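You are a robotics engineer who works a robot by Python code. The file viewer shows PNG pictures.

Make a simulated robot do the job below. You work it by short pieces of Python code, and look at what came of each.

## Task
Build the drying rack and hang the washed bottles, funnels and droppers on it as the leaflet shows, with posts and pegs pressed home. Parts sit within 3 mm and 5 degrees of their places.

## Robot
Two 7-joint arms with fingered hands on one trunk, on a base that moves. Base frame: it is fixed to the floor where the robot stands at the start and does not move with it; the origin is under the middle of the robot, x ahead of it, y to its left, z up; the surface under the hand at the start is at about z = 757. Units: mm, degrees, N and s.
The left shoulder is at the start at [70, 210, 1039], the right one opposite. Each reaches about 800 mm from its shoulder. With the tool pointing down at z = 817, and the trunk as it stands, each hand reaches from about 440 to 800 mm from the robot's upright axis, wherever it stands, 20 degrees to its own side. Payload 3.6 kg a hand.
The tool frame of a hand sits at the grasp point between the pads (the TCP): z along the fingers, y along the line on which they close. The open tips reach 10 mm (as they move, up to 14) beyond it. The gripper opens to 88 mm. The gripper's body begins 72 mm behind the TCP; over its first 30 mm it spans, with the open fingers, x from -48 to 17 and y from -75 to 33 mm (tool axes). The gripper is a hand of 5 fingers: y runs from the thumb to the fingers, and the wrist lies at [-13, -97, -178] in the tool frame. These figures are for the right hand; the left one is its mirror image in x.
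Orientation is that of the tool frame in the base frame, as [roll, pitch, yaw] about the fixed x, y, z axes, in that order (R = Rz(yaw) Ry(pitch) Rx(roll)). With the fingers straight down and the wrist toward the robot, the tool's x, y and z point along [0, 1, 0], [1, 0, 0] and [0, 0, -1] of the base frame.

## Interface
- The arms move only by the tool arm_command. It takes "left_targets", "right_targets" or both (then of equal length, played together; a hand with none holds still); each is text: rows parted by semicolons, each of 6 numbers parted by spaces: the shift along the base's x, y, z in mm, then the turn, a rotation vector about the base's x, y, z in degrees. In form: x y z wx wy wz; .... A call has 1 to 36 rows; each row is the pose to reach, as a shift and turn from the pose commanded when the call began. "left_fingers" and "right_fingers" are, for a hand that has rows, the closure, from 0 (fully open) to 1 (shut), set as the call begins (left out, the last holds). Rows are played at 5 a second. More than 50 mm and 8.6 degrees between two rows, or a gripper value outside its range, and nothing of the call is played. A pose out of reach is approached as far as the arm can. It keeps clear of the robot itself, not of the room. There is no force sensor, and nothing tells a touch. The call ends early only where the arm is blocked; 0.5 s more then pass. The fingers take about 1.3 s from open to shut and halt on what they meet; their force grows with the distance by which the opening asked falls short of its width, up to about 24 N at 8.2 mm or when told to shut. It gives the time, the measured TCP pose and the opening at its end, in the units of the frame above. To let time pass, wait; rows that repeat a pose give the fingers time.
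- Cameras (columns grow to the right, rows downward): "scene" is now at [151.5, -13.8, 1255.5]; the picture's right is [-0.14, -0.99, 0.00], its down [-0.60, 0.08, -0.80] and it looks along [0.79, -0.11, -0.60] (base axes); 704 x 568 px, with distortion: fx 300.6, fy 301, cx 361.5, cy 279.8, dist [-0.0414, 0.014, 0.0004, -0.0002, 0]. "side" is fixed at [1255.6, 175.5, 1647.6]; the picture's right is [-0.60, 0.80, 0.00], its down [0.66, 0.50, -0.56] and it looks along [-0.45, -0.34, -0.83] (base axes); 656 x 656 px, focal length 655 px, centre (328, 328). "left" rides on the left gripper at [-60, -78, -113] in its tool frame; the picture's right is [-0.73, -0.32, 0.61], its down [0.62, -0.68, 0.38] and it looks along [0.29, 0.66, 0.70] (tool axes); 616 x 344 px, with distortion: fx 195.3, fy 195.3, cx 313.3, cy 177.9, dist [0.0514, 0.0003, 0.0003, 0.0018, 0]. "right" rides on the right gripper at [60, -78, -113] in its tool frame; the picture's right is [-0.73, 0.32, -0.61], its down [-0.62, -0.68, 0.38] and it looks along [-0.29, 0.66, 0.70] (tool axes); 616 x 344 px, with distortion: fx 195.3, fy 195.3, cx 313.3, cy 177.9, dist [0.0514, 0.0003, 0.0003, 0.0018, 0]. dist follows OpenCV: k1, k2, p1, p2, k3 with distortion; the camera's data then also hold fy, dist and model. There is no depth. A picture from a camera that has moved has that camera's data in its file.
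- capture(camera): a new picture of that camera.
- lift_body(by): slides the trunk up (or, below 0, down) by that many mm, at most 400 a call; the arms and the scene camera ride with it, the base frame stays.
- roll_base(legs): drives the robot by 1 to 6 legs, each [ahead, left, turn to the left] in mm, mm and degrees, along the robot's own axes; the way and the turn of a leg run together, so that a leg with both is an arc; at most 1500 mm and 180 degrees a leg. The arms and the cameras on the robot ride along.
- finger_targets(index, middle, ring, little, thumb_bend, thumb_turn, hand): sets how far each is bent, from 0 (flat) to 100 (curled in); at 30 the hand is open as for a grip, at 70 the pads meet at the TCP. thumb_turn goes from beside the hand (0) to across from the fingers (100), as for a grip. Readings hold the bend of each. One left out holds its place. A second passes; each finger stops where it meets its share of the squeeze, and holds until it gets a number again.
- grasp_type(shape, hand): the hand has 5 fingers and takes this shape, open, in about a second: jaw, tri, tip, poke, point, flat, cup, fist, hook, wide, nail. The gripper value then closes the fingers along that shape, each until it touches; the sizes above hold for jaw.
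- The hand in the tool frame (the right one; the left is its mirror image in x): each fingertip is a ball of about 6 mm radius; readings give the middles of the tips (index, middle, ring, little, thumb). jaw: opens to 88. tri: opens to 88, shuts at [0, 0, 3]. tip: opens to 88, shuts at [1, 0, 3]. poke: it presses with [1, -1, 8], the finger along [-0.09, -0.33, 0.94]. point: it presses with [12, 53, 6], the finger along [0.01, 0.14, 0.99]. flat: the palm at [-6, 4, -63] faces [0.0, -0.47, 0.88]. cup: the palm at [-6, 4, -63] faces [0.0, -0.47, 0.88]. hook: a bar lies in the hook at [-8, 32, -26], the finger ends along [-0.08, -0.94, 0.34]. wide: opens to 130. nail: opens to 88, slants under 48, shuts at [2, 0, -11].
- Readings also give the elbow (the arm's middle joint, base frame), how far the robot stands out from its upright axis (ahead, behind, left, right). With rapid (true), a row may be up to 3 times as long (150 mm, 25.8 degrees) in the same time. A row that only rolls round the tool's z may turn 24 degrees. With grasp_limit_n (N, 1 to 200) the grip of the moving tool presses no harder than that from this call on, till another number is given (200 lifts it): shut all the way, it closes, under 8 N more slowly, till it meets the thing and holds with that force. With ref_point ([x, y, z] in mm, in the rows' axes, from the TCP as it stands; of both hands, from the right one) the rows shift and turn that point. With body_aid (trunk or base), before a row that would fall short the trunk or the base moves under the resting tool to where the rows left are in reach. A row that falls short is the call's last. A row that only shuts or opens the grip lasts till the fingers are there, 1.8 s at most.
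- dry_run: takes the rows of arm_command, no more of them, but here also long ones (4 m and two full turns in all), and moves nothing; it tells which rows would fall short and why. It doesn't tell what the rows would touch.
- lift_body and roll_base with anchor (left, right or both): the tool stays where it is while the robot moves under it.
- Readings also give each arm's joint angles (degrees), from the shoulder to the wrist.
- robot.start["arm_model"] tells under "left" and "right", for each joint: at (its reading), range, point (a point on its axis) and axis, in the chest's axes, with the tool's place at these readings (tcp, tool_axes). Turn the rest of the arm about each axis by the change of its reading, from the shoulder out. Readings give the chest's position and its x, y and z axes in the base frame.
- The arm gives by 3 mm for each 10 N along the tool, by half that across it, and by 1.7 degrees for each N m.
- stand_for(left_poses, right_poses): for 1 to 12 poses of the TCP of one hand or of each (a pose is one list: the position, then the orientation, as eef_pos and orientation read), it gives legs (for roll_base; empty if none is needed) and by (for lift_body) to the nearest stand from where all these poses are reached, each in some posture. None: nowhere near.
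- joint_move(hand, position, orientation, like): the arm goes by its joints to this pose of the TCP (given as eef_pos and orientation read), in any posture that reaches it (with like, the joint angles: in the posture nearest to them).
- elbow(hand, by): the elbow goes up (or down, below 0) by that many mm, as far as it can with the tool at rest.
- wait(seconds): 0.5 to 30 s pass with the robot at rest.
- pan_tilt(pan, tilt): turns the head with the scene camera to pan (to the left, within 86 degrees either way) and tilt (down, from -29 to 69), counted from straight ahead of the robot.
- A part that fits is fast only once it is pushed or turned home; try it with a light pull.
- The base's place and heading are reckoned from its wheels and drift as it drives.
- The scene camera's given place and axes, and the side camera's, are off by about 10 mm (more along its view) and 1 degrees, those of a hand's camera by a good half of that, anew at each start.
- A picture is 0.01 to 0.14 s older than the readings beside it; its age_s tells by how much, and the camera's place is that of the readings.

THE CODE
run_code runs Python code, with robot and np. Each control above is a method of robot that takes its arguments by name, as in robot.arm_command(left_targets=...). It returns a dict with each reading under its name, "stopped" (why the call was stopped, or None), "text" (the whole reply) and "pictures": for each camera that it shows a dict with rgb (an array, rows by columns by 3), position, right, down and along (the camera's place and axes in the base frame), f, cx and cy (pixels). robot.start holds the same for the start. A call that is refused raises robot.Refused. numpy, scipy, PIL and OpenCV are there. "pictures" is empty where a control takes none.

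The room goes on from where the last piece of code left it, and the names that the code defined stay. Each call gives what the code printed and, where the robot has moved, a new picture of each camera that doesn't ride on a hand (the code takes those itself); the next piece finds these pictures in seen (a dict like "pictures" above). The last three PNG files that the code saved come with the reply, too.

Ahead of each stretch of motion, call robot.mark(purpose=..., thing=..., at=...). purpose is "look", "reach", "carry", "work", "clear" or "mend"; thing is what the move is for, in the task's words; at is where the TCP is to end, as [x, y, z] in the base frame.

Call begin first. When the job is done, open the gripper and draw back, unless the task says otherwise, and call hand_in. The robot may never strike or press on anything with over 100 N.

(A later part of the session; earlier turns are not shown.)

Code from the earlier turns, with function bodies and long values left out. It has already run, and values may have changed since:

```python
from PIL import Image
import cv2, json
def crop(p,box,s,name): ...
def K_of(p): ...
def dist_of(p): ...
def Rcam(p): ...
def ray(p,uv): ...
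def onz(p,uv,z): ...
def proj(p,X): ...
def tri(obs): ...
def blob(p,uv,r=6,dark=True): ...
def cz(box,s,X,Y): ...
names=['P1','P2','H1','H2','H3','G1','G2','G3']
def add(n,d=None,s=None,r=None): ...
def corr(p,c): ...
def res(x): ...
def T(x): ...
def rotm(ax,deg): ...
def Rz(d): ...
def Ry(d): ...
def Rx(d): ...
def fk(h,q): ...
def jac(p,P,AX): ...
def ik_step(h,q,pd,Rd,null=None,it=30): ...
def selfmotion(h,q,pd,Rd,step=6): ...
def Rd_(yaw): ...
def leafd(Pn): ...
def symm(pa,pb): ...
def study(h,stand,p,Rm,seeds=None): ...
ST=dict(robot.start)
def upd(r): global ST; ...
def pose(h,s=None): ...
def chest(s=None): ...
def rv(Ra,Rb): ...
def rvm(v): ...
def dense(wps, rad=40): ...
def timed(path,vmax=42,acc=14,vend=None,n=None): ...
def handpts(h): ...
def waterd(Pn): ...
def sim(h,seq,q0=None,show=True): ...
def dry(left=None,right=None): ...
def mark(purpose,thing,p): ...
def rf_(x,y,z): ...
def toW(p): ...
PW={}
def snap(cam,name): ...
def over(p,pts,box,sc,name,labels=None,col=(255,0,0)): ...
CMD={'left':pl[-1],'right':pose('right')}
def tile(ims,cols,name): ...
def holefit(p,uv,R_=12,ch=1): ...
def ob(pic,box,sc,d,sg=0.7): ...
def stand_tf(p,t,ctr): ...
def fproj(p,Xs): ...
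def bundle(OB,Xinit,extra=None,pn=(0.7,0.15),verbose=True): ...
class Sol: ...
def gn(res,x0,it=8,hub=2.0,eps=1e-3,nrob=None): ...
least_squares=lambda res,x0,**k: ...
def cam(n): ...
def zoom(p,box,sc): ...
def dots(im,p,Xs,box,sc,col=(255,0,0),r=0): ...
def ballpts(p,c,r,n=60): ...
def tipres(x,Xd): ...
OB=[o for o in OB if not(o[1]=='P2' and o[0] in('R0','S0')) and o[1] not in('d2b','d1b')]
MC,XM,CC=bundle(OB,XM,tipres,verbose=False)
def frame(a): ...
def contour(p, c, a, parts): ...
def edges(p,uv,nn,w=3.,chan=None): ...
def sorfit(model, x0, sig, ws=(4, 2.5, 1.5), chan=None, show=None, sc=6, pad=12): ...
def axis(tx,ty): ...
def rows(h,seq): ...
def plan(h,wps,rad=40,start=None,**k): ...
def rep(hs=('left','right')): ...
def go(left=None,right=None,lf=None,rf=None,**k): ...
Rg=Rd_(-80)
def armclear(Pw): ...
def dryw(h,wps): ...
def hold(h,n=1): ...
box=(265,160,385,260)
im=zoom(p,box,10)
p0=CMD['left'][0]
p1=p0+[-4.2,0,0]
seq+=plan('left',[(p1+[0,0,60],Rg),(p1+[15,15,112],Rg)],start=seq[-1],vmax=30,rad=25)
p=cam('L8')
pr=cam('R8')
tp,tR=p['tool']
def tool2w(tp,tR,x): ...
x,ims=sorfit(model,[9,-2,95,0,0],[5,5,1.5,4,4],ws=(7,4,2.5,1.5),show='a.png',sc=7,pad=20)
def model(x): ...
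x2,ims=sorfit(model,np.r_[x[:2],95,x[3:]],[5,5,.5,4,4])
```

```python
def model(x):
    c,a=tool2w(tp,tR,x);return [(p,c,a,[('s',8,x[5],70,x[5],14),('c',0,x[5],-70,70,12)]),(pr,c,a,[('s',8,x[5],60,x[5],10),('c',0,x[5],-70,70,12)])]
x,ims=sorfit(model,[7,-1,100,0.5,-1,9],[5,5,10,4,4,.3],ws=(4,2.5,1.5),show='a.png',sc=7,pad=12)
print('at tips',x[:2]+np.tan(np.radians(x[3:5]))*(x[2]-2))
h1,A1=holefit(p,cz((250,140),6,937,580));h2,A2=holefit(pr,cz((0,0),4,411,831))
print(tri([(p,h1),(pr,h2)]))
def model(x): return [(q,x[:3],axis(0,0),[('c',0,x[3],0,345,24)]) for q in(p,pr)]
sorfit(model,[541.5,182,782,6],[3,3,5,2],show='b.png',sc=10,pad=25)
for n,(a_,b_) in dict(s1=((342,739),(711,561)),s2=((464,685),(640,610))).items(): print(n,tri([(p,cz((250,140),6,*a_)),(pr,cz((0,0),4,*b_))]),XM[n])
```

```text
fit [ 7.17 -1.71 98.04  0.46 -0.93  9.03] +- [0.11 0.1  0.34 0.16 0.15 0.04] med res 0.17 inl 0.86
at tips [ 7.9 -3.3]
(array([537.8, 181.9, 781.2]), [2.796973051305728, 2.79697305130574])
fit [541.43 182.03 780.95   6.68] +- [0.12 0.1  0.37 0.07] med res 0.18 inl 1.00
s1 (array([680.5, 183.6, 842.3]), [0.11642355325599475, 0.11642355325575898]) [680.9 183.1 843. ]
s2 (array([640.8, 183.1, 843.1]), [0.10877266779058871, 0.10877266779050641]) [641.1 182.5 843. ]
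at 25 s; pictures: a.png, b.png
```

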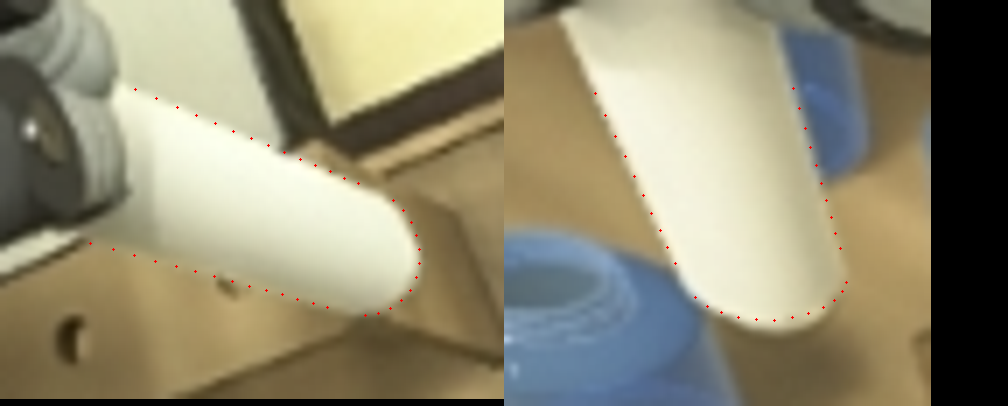

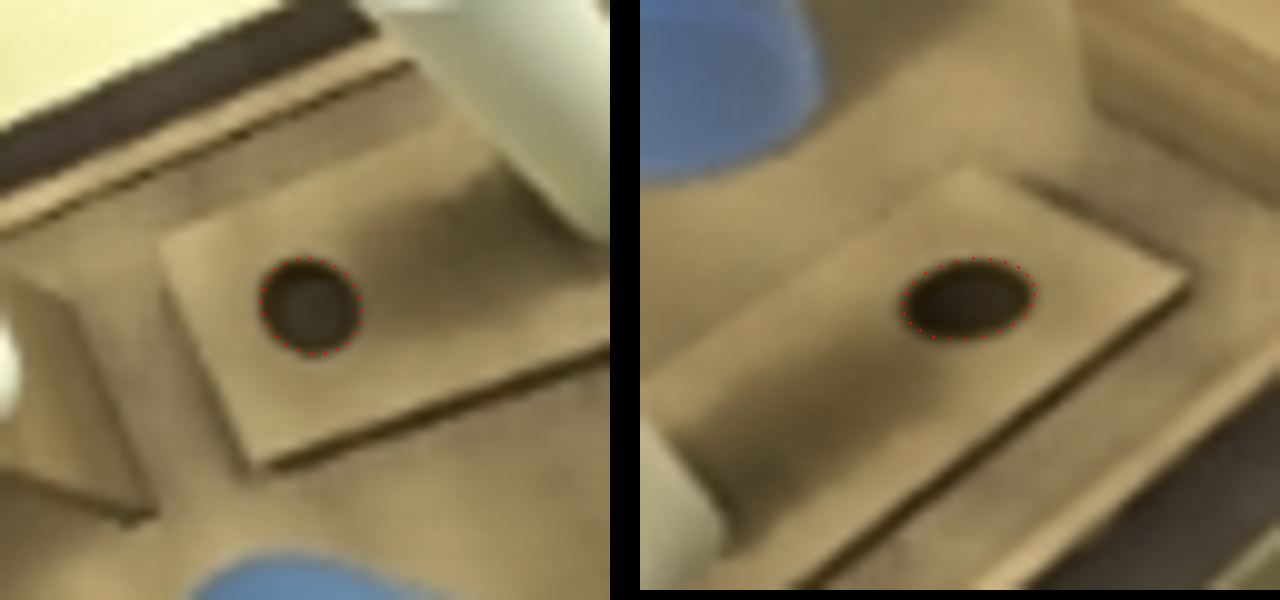

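```python
ims=[]
c,a=tool2w(tp,tR,np.r_[7.2,-2.0,96.5,0.5,-0.6])
for q in(p,pr):
    uv=fproj(q,c)[0].round().astype(int);box=(uv[0]-20,uv[1]-20,uv[0]+20,uv[1]+20);im=zoom(q,box,16);im0=im.copy()
    for parts,col in(([('c',0,9,-100,100,30)],(255,0,0)),([('c',-12,5.5,-100,100,20)],(0,0,255))):
        for u in contour(q,c,a,parts)[0]: cv2.circle(im,tuple(int(round(v)) for v in (u-box[:2]+.5)*16-.5),2,col,-1)
    ims+=[im0,im]
tile(ims,2,'a.png')
def model(x): return [(CC[q],np.r_[x[:2],782.2],axis(0,0),[('c',0,x[2],0,345,16)]) for q in('D0','L4')]
sorfit(model,np.r_[XM['P1'][:2],5.5],[1,1,2],ws=(2,1.5))
def model(x): return [(CC[q],np.r_[x[:2],782.2],axis(0,0),[('c',0,x[2],0,345,16)]) for q in('D0',)]
for n in('P2','H2','G3'): sorfit(model,np.r_[XM[n][:2],5.5],[1,1,2],ws=(2,1.5))
def model(x): return [(CC[q],np.r_[x[:2],788.5],axis(0,0),[('c',0,x[2],0,345,16)]) for q in('L5','L3')]
for n in('r1','r2','r3'): sorfit(model,np.r_[XM[n][:2],5.5],[1,1,2],ws=(3,2,1.5))
```

```text
fit [672.59 601.39   5.82] +- [0.14 0.15 0.1 ] med res 0.07 inl 1.00
fit [670.12 850.47   6.1 ] +- [0.16 0.15 0.11] med res 0.04 inl 1.00
fit [614.59 725.41   4.97] +- [0.17 0.17 0.12] med res 0.08 inl 1.00
fit [558.96 804.57   5.09] +- [0.16 0.16 0.12] med res 0.06 inl 1.00
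fit [434.19 185.05   5.32] +- [0.1  0.1  0.07] med res 0.12 inl 1.00
fit [433.56 232.02   6.5 ] +- [0.08 0.08 0.06] med res 0.10 inl 1.00
fit [432.97 280.1    4.42] +- [0.07 0.06 0.04] med res 0.12 inl 1.00
at 25 s; pictures: a.png
```

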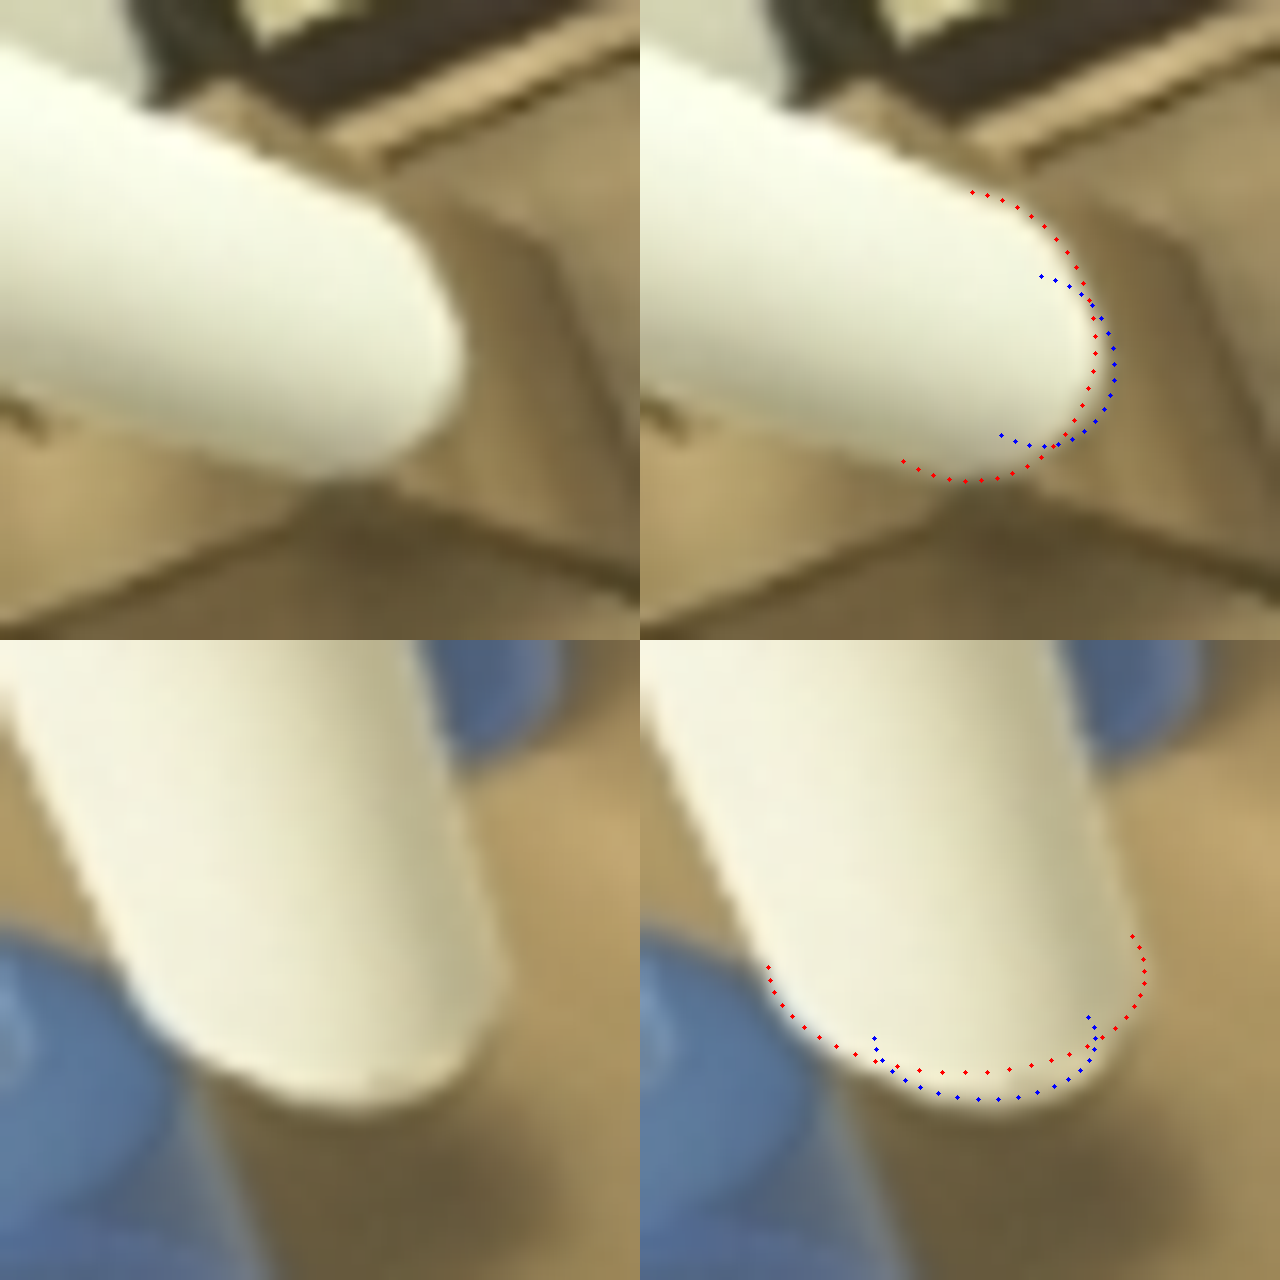

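```python
def postparts(zmax=70): return [('s',8,9,zmax,9,14),('c',0,9,55,85,4),('c',0,9,-85,-55,4),('c',-11.5,5.6,-35,35,7)]
def model(x):
    c,a=tool2w(tp,tR,x);return [(p,c,a,postparts()),(pr,c,a,postparts(60))]
xp,ims=sorfit(model,[7,-2,96.5,0.5,-1],[5,5,1,4,4],ws=(2.5,1.5))
pl=plan('left',[((630,420,995),Rd_(-80))])
q=sim('left',pl);go(left=pl);print(ST['left_fingertips'])
snap('left','L9');snap('side','D9');snap('scene','S9');snap('right','R9')
```

```text
fit [ 7.23 -1.73 96.62  0.35 -0.9 ] +- [0.09 0.08 0.29 0.13 0.12] med res 0.20 inl 0.95
left n 9 fails [] clear arm/hand/water/wall [125. 132. 211. 172.] q [ 60.  42. -85. 116.  61. -49.   5.] elbow [ 568.  802. 1208.]
left [630.7 421.7 993.1] err [ 0.7  1.7 -1.9] [0.  0.  0.2] open 0.3 q [ 60  42 -84 116  60 -49   6] elbow [ 570  808 1206] leaf 152
t 27.2 chest z 1327.0 stopped None
[[-4.2, -6.5, -0.1], [10.5, 10.7, 4.5], [23.0, -2.5, 0.8], [36.0, -0.4, -9.9], [2.9, -11.6, 3.1]]
at 27 s; pictures: scene, side
```

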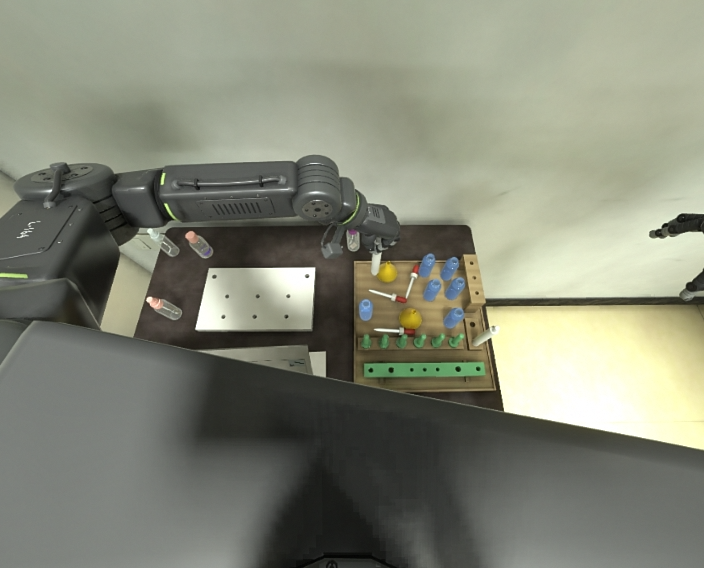

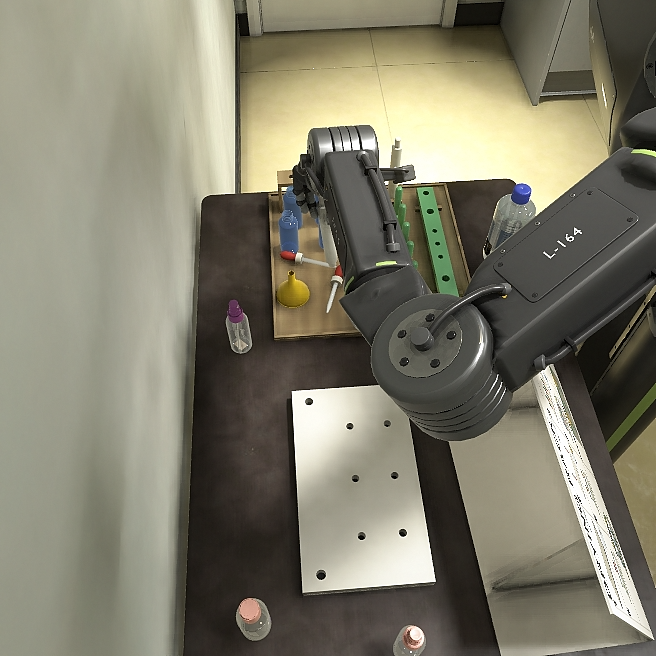

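```python
p=cam('L9');ps=cam('S9');pd=cam('D9');tp,tR=p['tool']
def model(x):
    c,a=tool2w(tp,tR,x);return [(p,c,a,postparts()),(ps,c,a,[('s',5,9,75,9,10)]),(pd,c,a,[('s',5,9,75,9,10,1)])]
x,ims=sorfit(model,xp,[15,15,1,9,9],ws=(9,6,4,2.5,1.5),show='a.png',sc=7,pad=25)
print('at tips',x[:2]+np.tan(np.radians(x[3:5]))*(x[2]-2))
```

```text
fit [ 5.17 -5.35 97.83  2.35  1.53] +- [0.18 0.2  0.76 0.27 0.3 ] med res 0.23 inl 0.70
at tips [ 9.1 -2.8]
at 27 s; pictures: none, as the robot has not moved
```

```python
tile(ims,3,'b.png')
box=(265,160,400,270);tile([zoom(PW['L8'],box,6),zoom(PW['L9'],box,6)],2,'c.png')
```

```text
at 27 s; pictures: c.png
```

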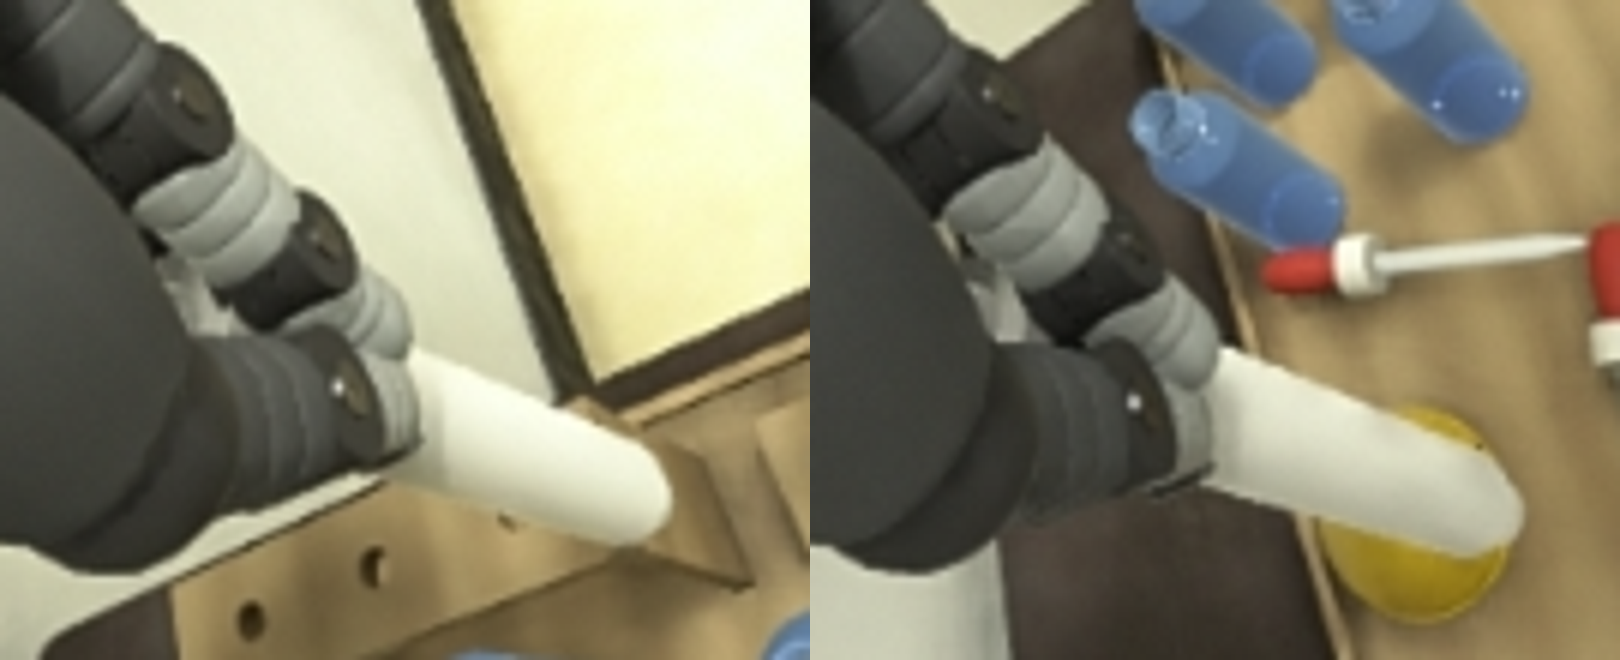

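```python
def model(x):
    c,a=tool2w(tp,tR,x);return [(p,c,a,postparts()),(ps,c,a,[('s',5,9,75,9,10),('c',-11.5,5.6,-40,40,4)]),(pd,c,a,[('s',5,9,75,9,10,1)])]
for x0 in([1,-8,96.5,4,3],[7,-2,112,1,0]):
    x,ims=sorfit(model,x0,[15,15,8,9,9],ws=(4,2.5,1.5),sc=7,pad=25)
    print('at tips',x[:2]+np.tan(np.radians(x[3:5]))*(x[2]-2))
    if x0[2]<100: x9=x;tile(ims,3,'d.png')
```

```text
fit [ 3.72 -7.   91.39  3.82  3.18] +- [0.28 0.32 1.26 0.38 0.41] med res 0.29 inl 0.60
at tips [ 9.7 -2. ]
fit [  5.81  -4.56 101.12   1.37   0.46] +- [0.24 0.27 1.08 0.34 0.36] med res 0.25 inl 0.74
at tips [ 8.2 -3.8]
at 27 s; pictures: none, as the robot has not moved
```

```python
def showmodel(ms,name,sc=8,pad=18,cols=None):
    ims=[]
    for p_,c,a,parts in ms:
        uv,nn=contour(p_,c,a,parts);lo=np.floor(uv.min(0)-pad).astype(int);hi=np.ceil(uv.max(0)+pad).astype(int);im=zoom(p_,(lo[0],lo[1],hi[0],hi[1]),sc)
        for u in uv: cv2.circle(im,tuple(int(round(v)) for v in (u-lo+.5)*sc-.5),1,(255,0,0),-1)
        ims.append(im)
    tile(ims,cols or len(ims),name)
def mfull(x):
    c,a=tool2w(tp,tR,np.array(x));return [(q,c,a,postparts()) for q in(p,ps,pd)]
showmodel(mfull(x9)+mfull(x),'a.png',cols=3,sc=7,pad=14)
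```

```text
at 27 s; pictures: a.png
```

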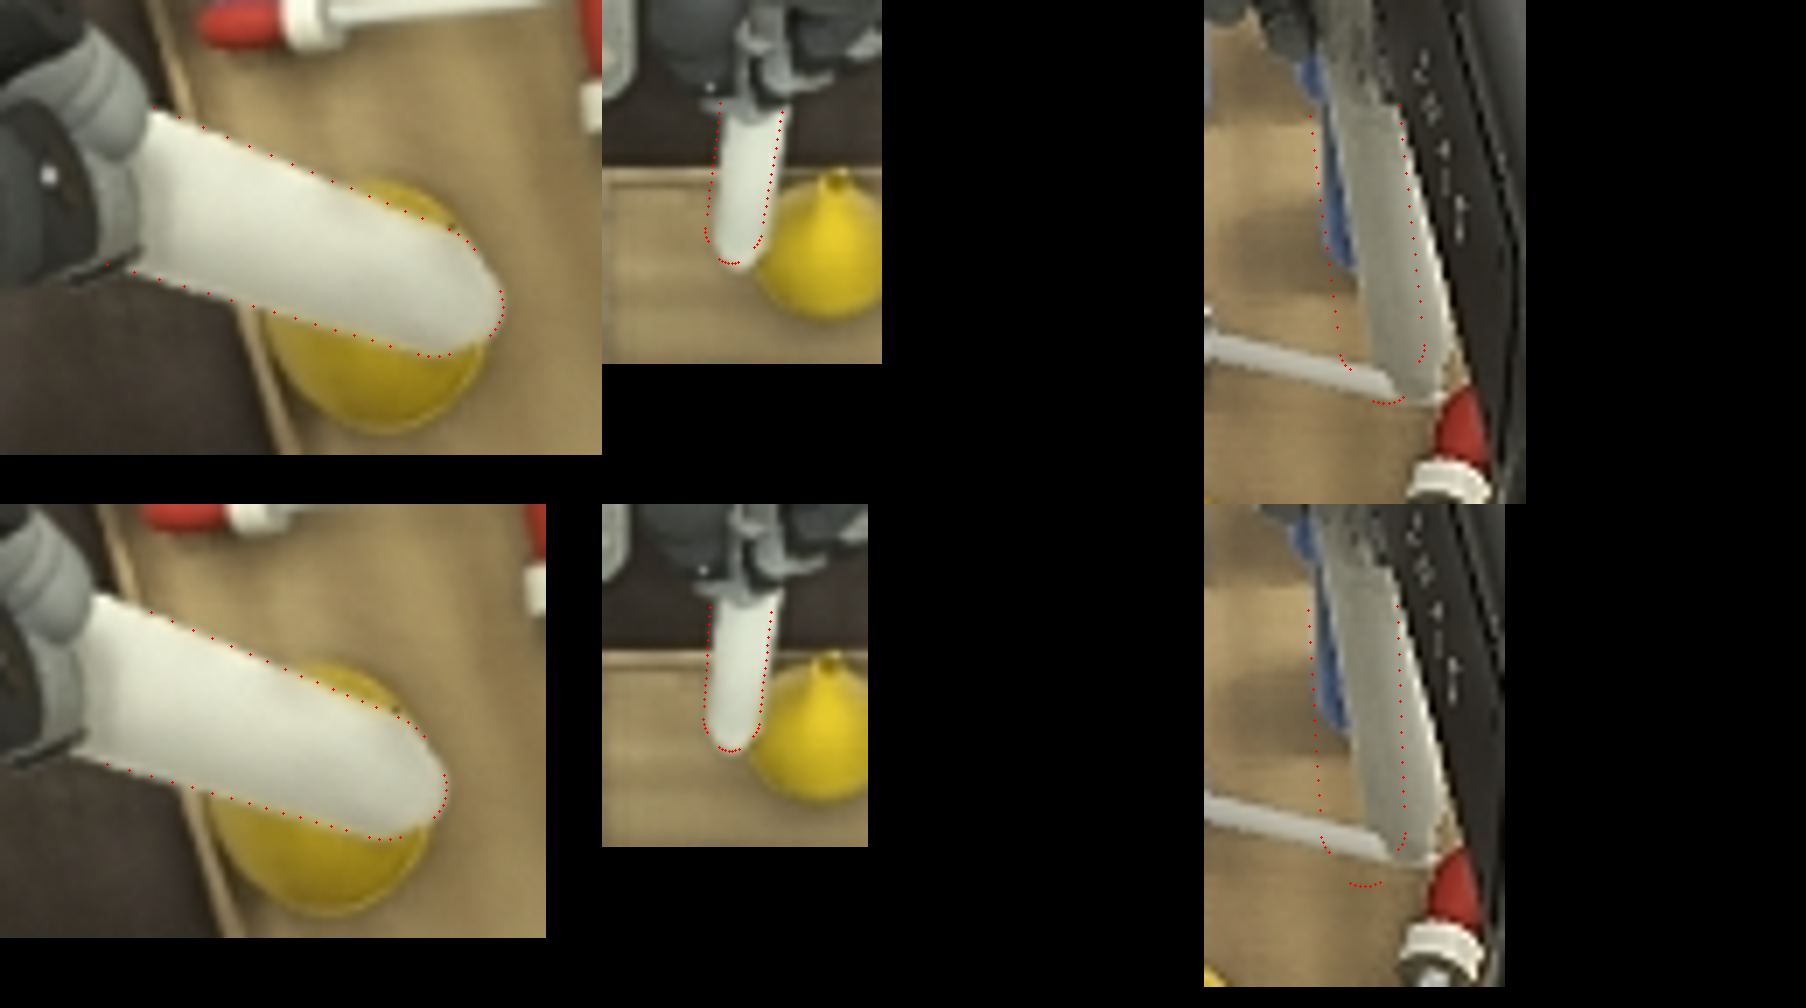

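```python
def model(x):
    c,a=tool2w(tp,tR,x);return [(p,c,a,postparts()),(ps,c+[x[5],x[6],0],a,[('s',5,9,75,9,10),('c',-11.5,5.6,-40,40,4)]),(pd,c+[x[7],x[8],0],a,[('s',3,9,25,9,5),('s',3,9,75,9,10,-1),('c',-11.5,5.6,-40,40,4)])]
x,ims=sorfit(model,[0,-10,90,6,5,0,0,0,0],[15,15,8,9,9,1,1,1,1],ws=(3,2.5,1.5),sc=7,pad=25)
print('at tips',x[:2]+np.tan(np.radians(x[3:5]))*(x[2]-2))
showmodel(model(x),'b.png',sc=9)
```

```text
fit [ 3.28 -7.55 89.26  5.12  4.3  -1.08 -1.97 -5.51  2.62] +- [0.26 0.3  1.06 0.25 0.29 0.49 0.28 0.37 0.66] med res 0.17 inl 0.89
at tips [11.1 -1. ]
at 27 s; pictures: none, as the robot has not moved
```

```python
snap('left','L10');snap('side','D10');snap('scene','S10');snap('left','L10b')
box=(265,160,400,270);tile([zoom(PW[n],box,4.5) for n in('L9','L10','L10b')],3,'a.png')
box=(295,170,365,280);tile([zoom(PW[n],box,7) for n in('D9','D10')],2,'b.png')
print(robot.capture(camera='left')['text'])
```

```text
taken
at 27 s; pictures: a.png, b.png
```

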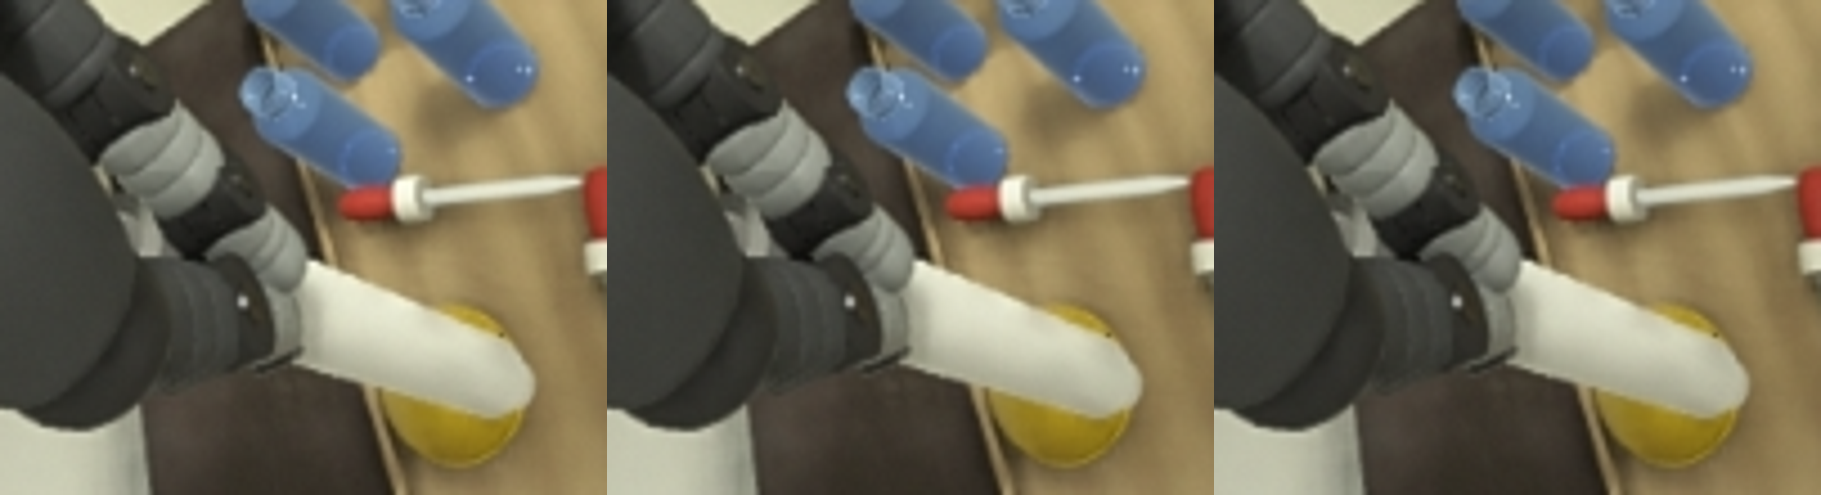

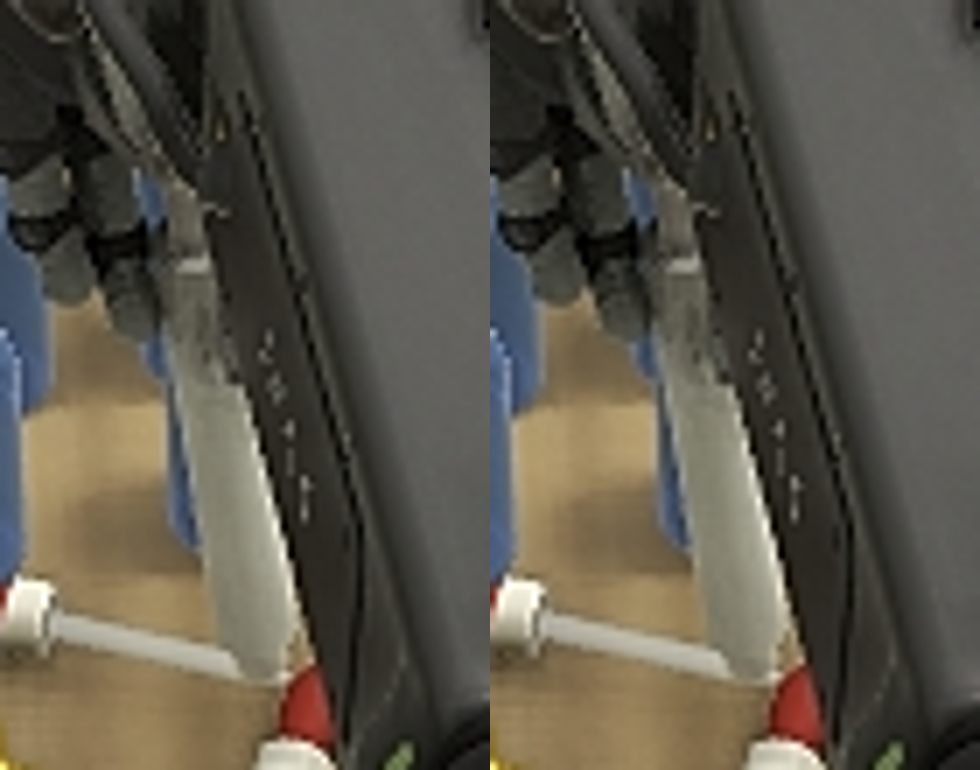

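```python
box=(295,170,365,280);im=zoom(pd,box,9)
for t in p['tips']: dots(im,pd,ballpts(pd,tp+tR@t,6,30),box,9,r=1)
dots(im,pd,[XM['d3c'],XM['d3tip']],box,9,(0,255,0),r=3)
box2=(350,215,410,290);im2=zoom(ps,box2,13)
for t in p['tips']: dots(im2,ps,ballpts(ps,tp+tR@t,6,30),box2,13,r=1)
dots(im2,ps,[XM['f2'],XM['t2']],box2,13,(0,255,0),r=3)
tile([im,im2],2,'a.png')
over(p,[XM[n] for n in XM],(250,60,616,344),4,'b.png',list(XM))
```

```text
at 27 s; pictures: a.png, b.png
```

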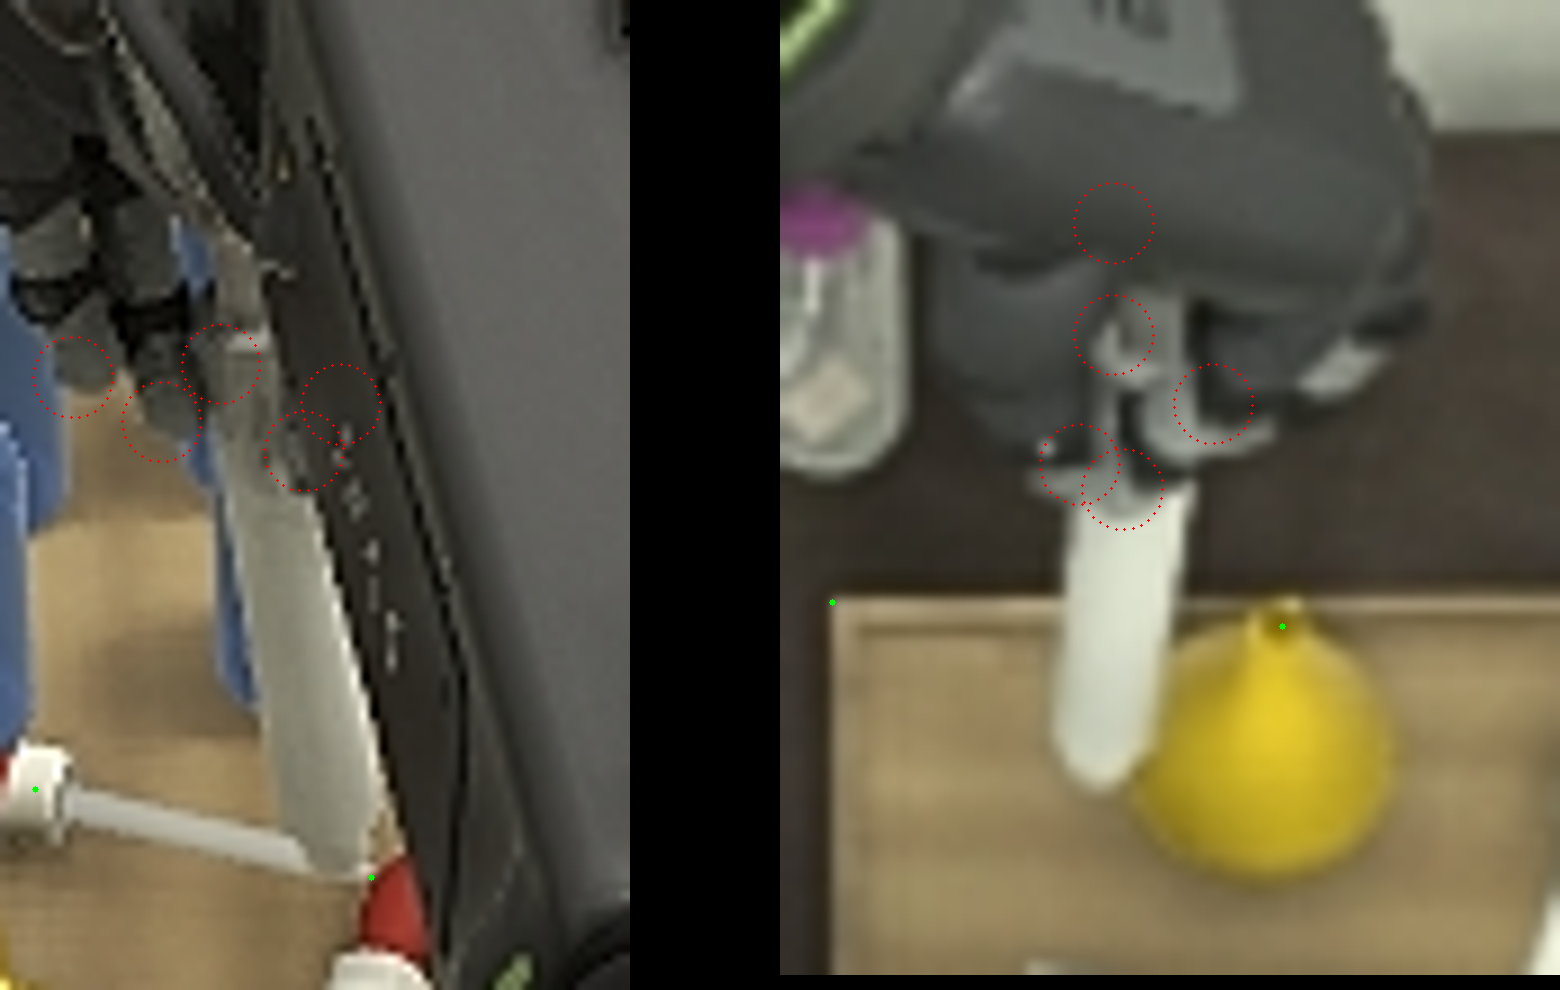

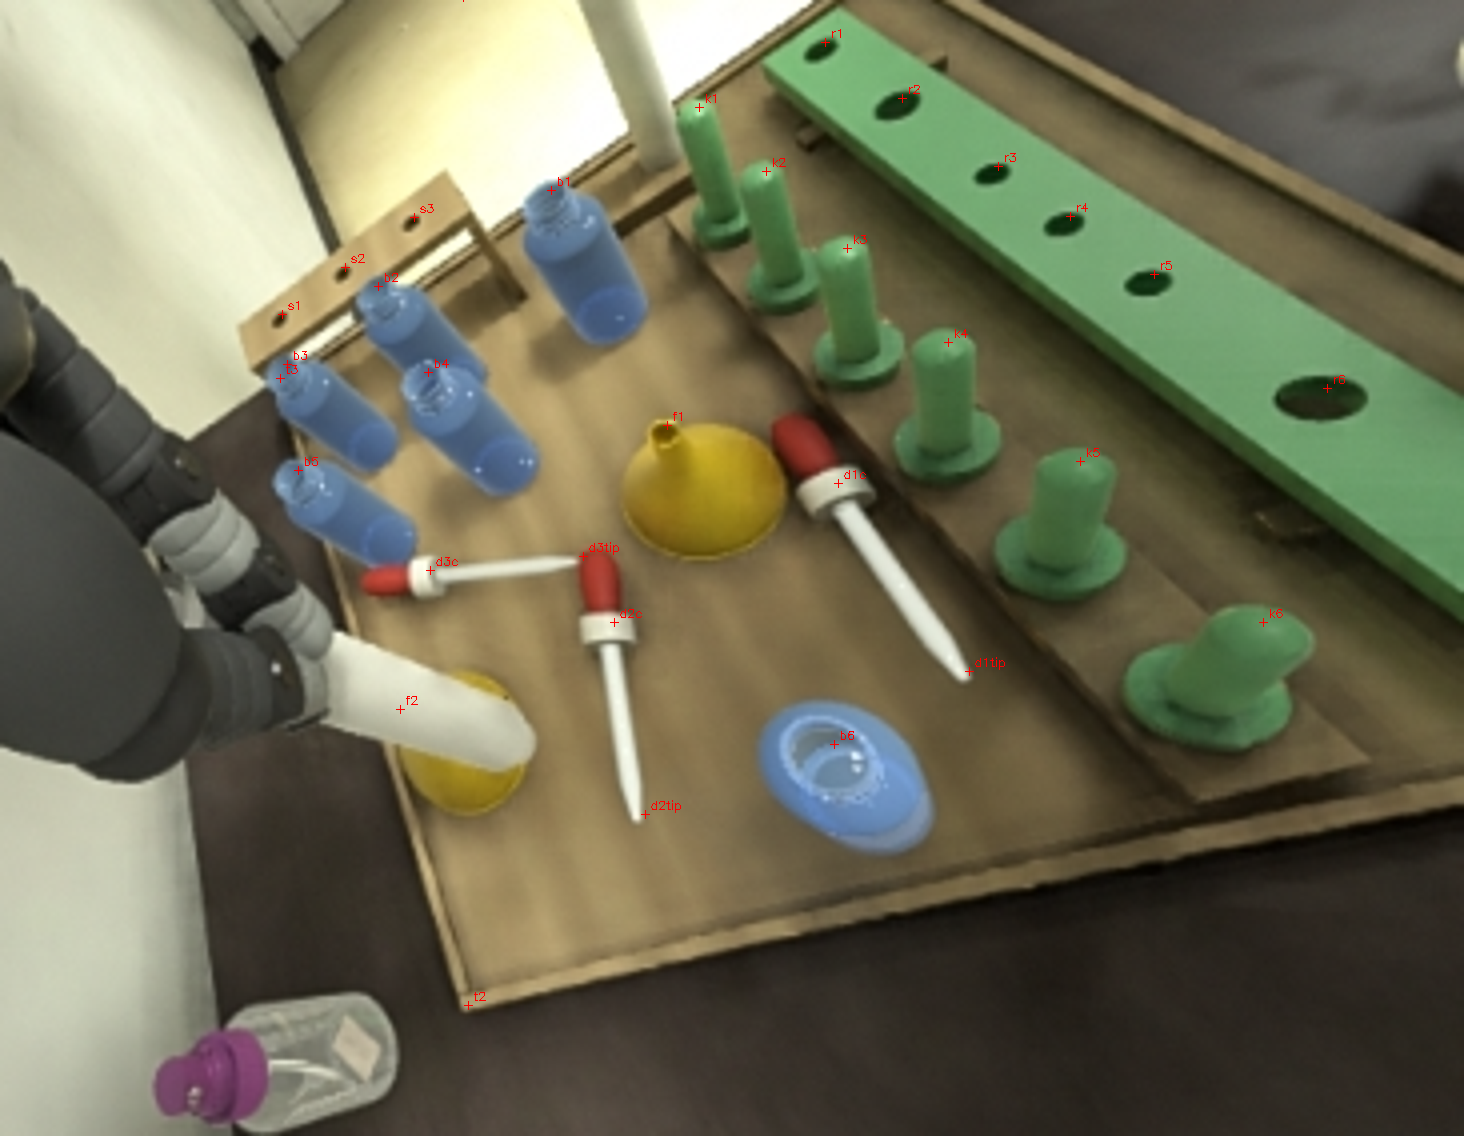

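```python
print(tri([(p,cz((250,60),4,517,741)),(pd,cz((295,170),9,338,850)),(ps,cz((350,215),13,320,765))]))
Xt=tri([(p,cz((250,60),4,517,741)),(pd,cz((295,170),9,338,850)),(ps,cz((350,215),13,320,765))])[0];print(tR.T@(Xt-tp))
ims=[]
for dn,hn,box in(('D3','L3',(465,165,590,235)),('D0','R0',(360,70,445,150)),('D4','L4',(235,150,360,215))):
    q=cam(dn);im=zoom(q,box,7);a,b=PW[hn]['tool']
    for t in PW[hn]['tips']: dots(im,q,ballpts(q,a+b@t,6,30),box,7,r=1)
    ims.append(im)
tile(ims,2,'a.png')
```

```text
(array([628.3, 429.3, 891.7]), [3.0607806372517223, 2.922527602044329, 2.1426879756908095])
[ -1.   -7.9 101.4]
at 27 s; pictures: a.png
```

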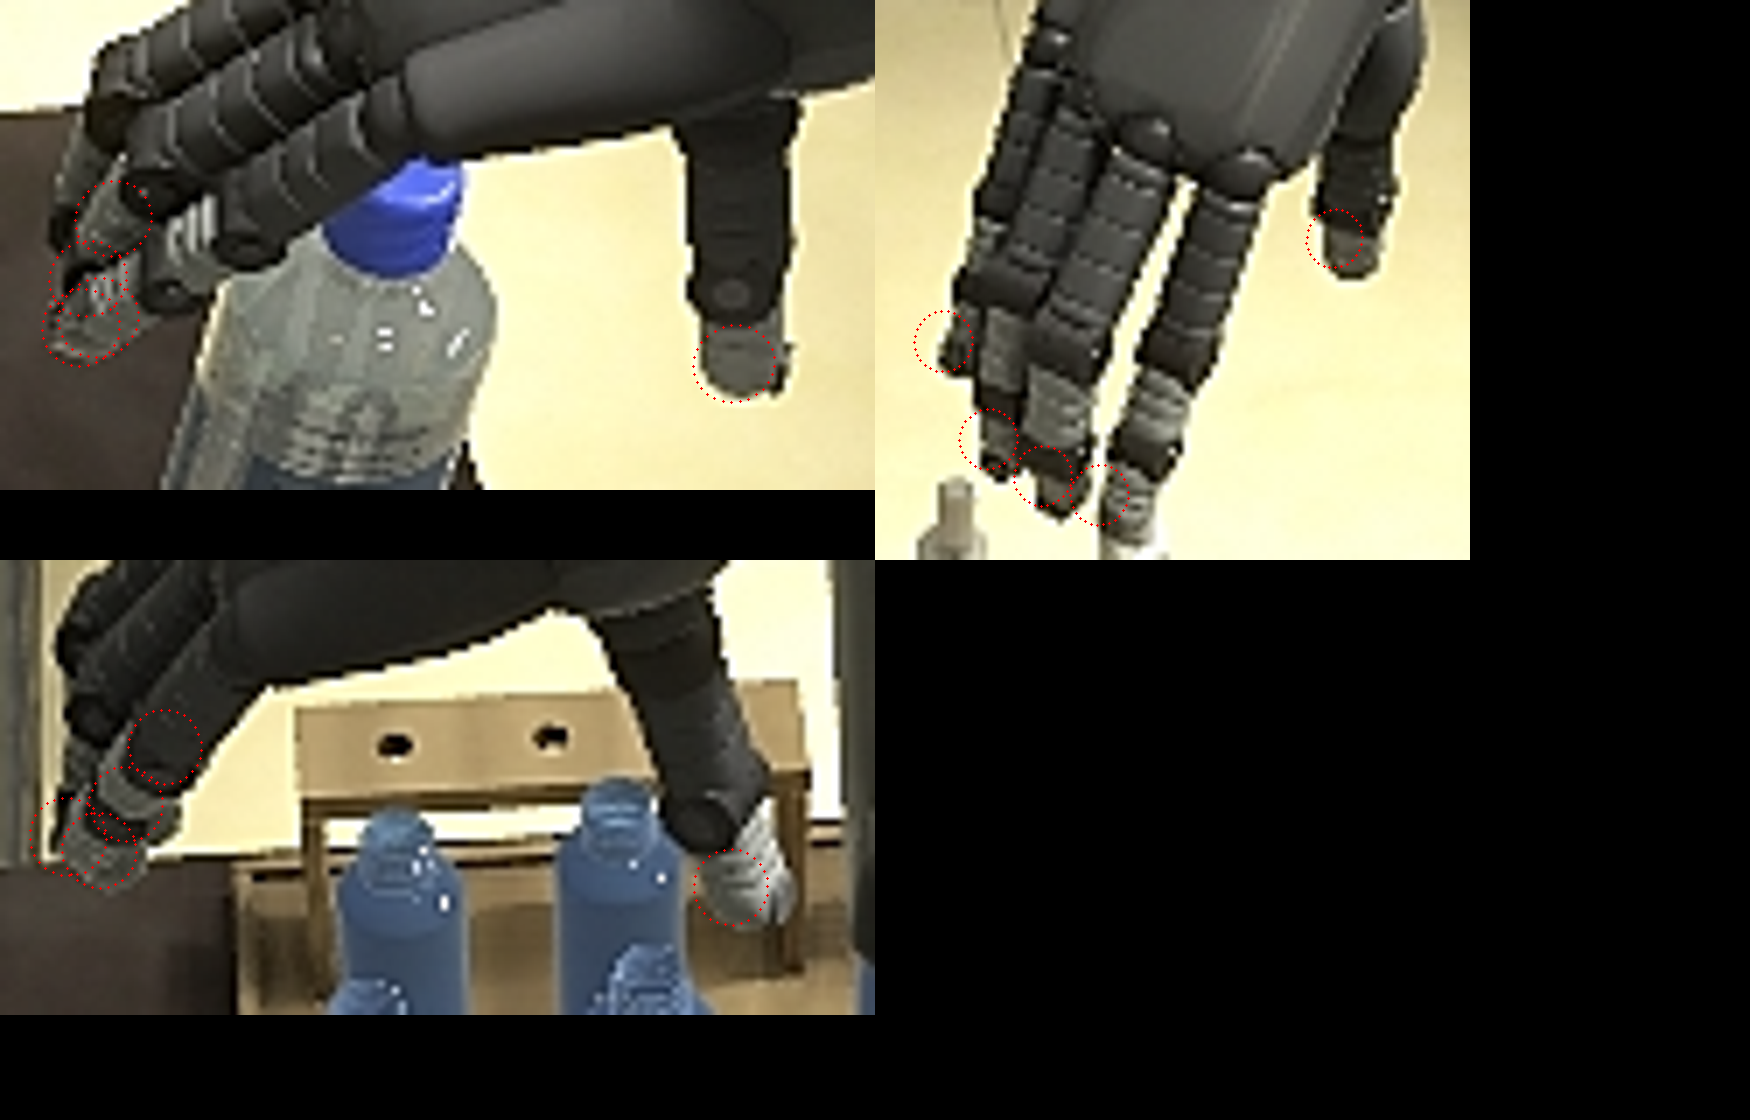

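```python
def holefit2(p,c,r,ws=(3,2,1.5)):
    # centre of a horizontal circle of radius r near c, as a pixel
    x=np.array(c,float)
    for w in ws:
        uv,nn=contour(p,x,np.array([0,0,1.]),[('c',0,r,0,345,24)]);e,ok=edges(p,uv,nn,w)
        J=np.stack([((contour(p,x+d*.1,np.array([0,0,1.]),[('c',0,r,0,345,24)])[0]-uv)*nn).sum(1)/.1 for d in np.eye(3)[:2]]+[((contour(p,x,np.array([0,0,1.]),[('c',0,r+.1,0,345,24)])[0]-uv)*nn).sum(1)/.1],1)
        b=((e-uv)*nn).sum(1);wt=ok.copy()
        for _ in range(4):
            d=np.linalg.solve((J*wt[:,None]).T@J+np.diag([1e-3,1e-3,.5]),(J*wt[:,None]).T@b);wt=ok/(1+((J@d-b)/.4)**2)
        x[:2]+=d[:2]
    return fproj(p,x)[0],x,float(np.median(np.abs(J@d-b))),d[2]
HR=dict(P1=6,P2=6,r1=5.4,r7=5.4,r2=6.5,r6=6.5,r3=4.5,r4=4.5,r5=4.5,**{n:5 for n in names[2:]})
def obh(pic,box,sc,d):
    p_=cam(pic)
    for n,xy in d.items():
        c=onz(p_,cz(box,sc,*xy),XM[n][2])[0];uv,x,rs,dr=holefit2(p_,c,HR[n]);OB.append((pic,n,uv,0.25));print(pic,n,x[:2]-XM[n][:2],round(rs,2),round(dr,2))
obh('L9',(250,60),4,dict(r1=(821,49),r2=(897,105),r3=(992,174),r4=(1064,224),r5=(1149,283),r6=(1321,398)))
ob('L9',(250,60),4,dict(s1=(279,320),s2=(343,273),s3=(411,222),f1=(664,435),t2=(466,1011),d1tip=(966,681),d2tip=(638,822),d3c=(426,577),d2c=(608,630),d1c=(835,492),b6=(828,755),b1=(548,200),b4=(426,382)))
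ob('L8',(250,140),6,dict(s1=(342,739),s2=(464,685),b1=(912,820),b2=(530,855),p1=(970,312)))
ob('R8',(0,0),4,dict(s1=(711,561),s2=(640,610),s3=(555,670),b1=(229,648),b2=(509,551),b3=(610,471)))
MC2,XM2,CC2=bundle(OB,XM,tipres,pn=(1.2,0.2))
print({n:tuple(np.round(XM2[n]-XM[n],1).tolist()) for n in('P1','P2','r1','r7','s1','b6','p1')})
```

```text
L9 r1 [3.  2.6] 0.03 -0.21
L9 r2 [2.9 2.4] 0.06 -0.22
L9 r3 [2.7 2. ] 0.05 -0.44
L9 r4 [2.6 1.9] 0.07 -0.32
L9 r5 [2.6 1.9] 0.06 -0.26
L9 r6 [2.6 1.9] 0.04 0.01
left [-2.2   3.38  8.11  0.22  0.37  0.24] +- [0.53 0.51 1.57 0.15 0.14 0.13]
right [ 1.19  2.18  5.44 -0.39  0.05 -0.  ] +- [0.68 0.57 1.73 0.15 0.15 0.14]
scene [ 3.35 -3.72 -1.54 -0.29  0.31  0.59] +- [1.73 1.67 1.6  0.16 0.17 0.16]
side [ 7.28 -3.18  1.06 -0.04 -0.23 -0.36] +- [3.29 2.75 2.41 0.13 0.15 0.15]
stands [ 0.44  3.39  0.25  2.01  0.79 -0.04]
D0 42 rms 0.27 [ 0. -0.  0. -0. -0. -0.] []
L1 4 rms 0.52 [-0.08 -0.08  0.27 -0.04  0.07 -0.01] []
L2 8 rms 0.25 [ 0.41 -0.29  0.38  0.02 -0.01  0.07] []
L3 34 rms 0.20 [-0.53  0.33  0.16  0.06 -0.13  0.09] []
L4 15 rms 0.34 [-0.66  0.28  0.47 -0.05  0.12 -0.12] []
L5 10 rms 0.45 [-0.38 -0.02 -0.91  0.06  0.06 -0.03] []
L8 5 rms 0.26 [-0.29 -0.25  0.18  0.02  0.06  0.02] []
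L9 19 rms 0.22 [ 0.62 -0.98 -0.25 -0.1  -0.06  0.02] []
R0 35 rms 0.25 [-0.63  0.24  0.8  -0.07  0.06 -0.  ] []
R1 15 rms 0.07 [-0.35  0.07  0.75 -0.01  0.    0.05] []
R2 15 rms 0.08 [-0.4   0.3  -0.69  0.    0.06 -0.03] []
R3 7 rms 0.04 [ 0.11  0.42 -0.08  0.08  0.01  0.03] []
R4 14 rms 0.42 [ 0.44 -0.22 -0.32 -0.   -0.05 -0.  ] []
R8 6 rms 0.22 [ 0.35 -0.06 -0.22 -0.   -0.04 -0.03] []
S0 41 rms 0.25 [-0.1   0.11 -0.1   0.    0.03 -0.04] []
S3 17 rms 0.17 [ 0.18  0.09  0.29 -0.02 -0.04  0.02] []
S4 32 rms 0.24 [ 0.02 -0.3  -0.2   0.    0.03  0.06] []
{'P1': (1.8, 0.6, -1.2), 'P2': (2.2, 0.9, -1.2), 'r1': (0.7, 0.4, -1.0), 'r7': (1.1, 0.7, -1.0), 's1': (1.0, -0.1, -1.0), 'b6': (1.4, 0.5, -1.1), 'p1': (0.7, 0.3, -0.8)}
at 27 s; pictures: none, as the robot has not moved
```

```python
MC,XM,CC=MC2,XM2,CC2
def Mc(p): return np.array([p['right'],p['down'],p['along']]).T
def toolof(n,pc):
    p0=cam(n);dR=Mc(pc)@Mc(p0).T;tp,tR=p0['tool'];return pc['position']+dR@(tp-p0['position']),dR@tR
p=CC['L9'];tp,tR=toolof('L9',p);ps=cam('S9');pd=cam('D9');print(tp,rv(CMD['left'][1],tR))
def model(x):
    c,a=tool2w(tp,tR,x);return [(p,c,a,postparts()),(ps,c+[x[5],x[6],0],a,[('s',5,9,75,9,10),('c',-11.5,5.6,-40,40,4)]),(pd,c+[x[7],x[8],0],a,[('s',3,9,25,9,5),('s',3,9,75,9,10,-1),('c',-11.5,5.6,-40,40,4),('c',120,9,-50,20,4)])]
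x,ims=sorfit(model,[2,-8,92,5,4,0,0,-2,0],[15,15,8,9,9,1,1,1,1],ws=(3,2.5,1.5),sc=7,pad=25)
print('at tips',x[:2]+np.tan(np.radians(x[3:5]))*(x[2]-2))
showmodel(model(x),'b.png',sc=7,pad=8)
```

```text
[629.4 421.  993.2] [-0.1  0.1  0.1]
fit [ 4.13 -6.35 92.04  4.9   3.93  0.17 -0.43 -3.8   3.36] +- [0.25 0.28 0.94 0.21 0.22 0.48 0.29 0.37 0.66] med res 0.18 inl 0.89
at tips [11.9 -0.2]
at 27 s; pictures: b.png
```

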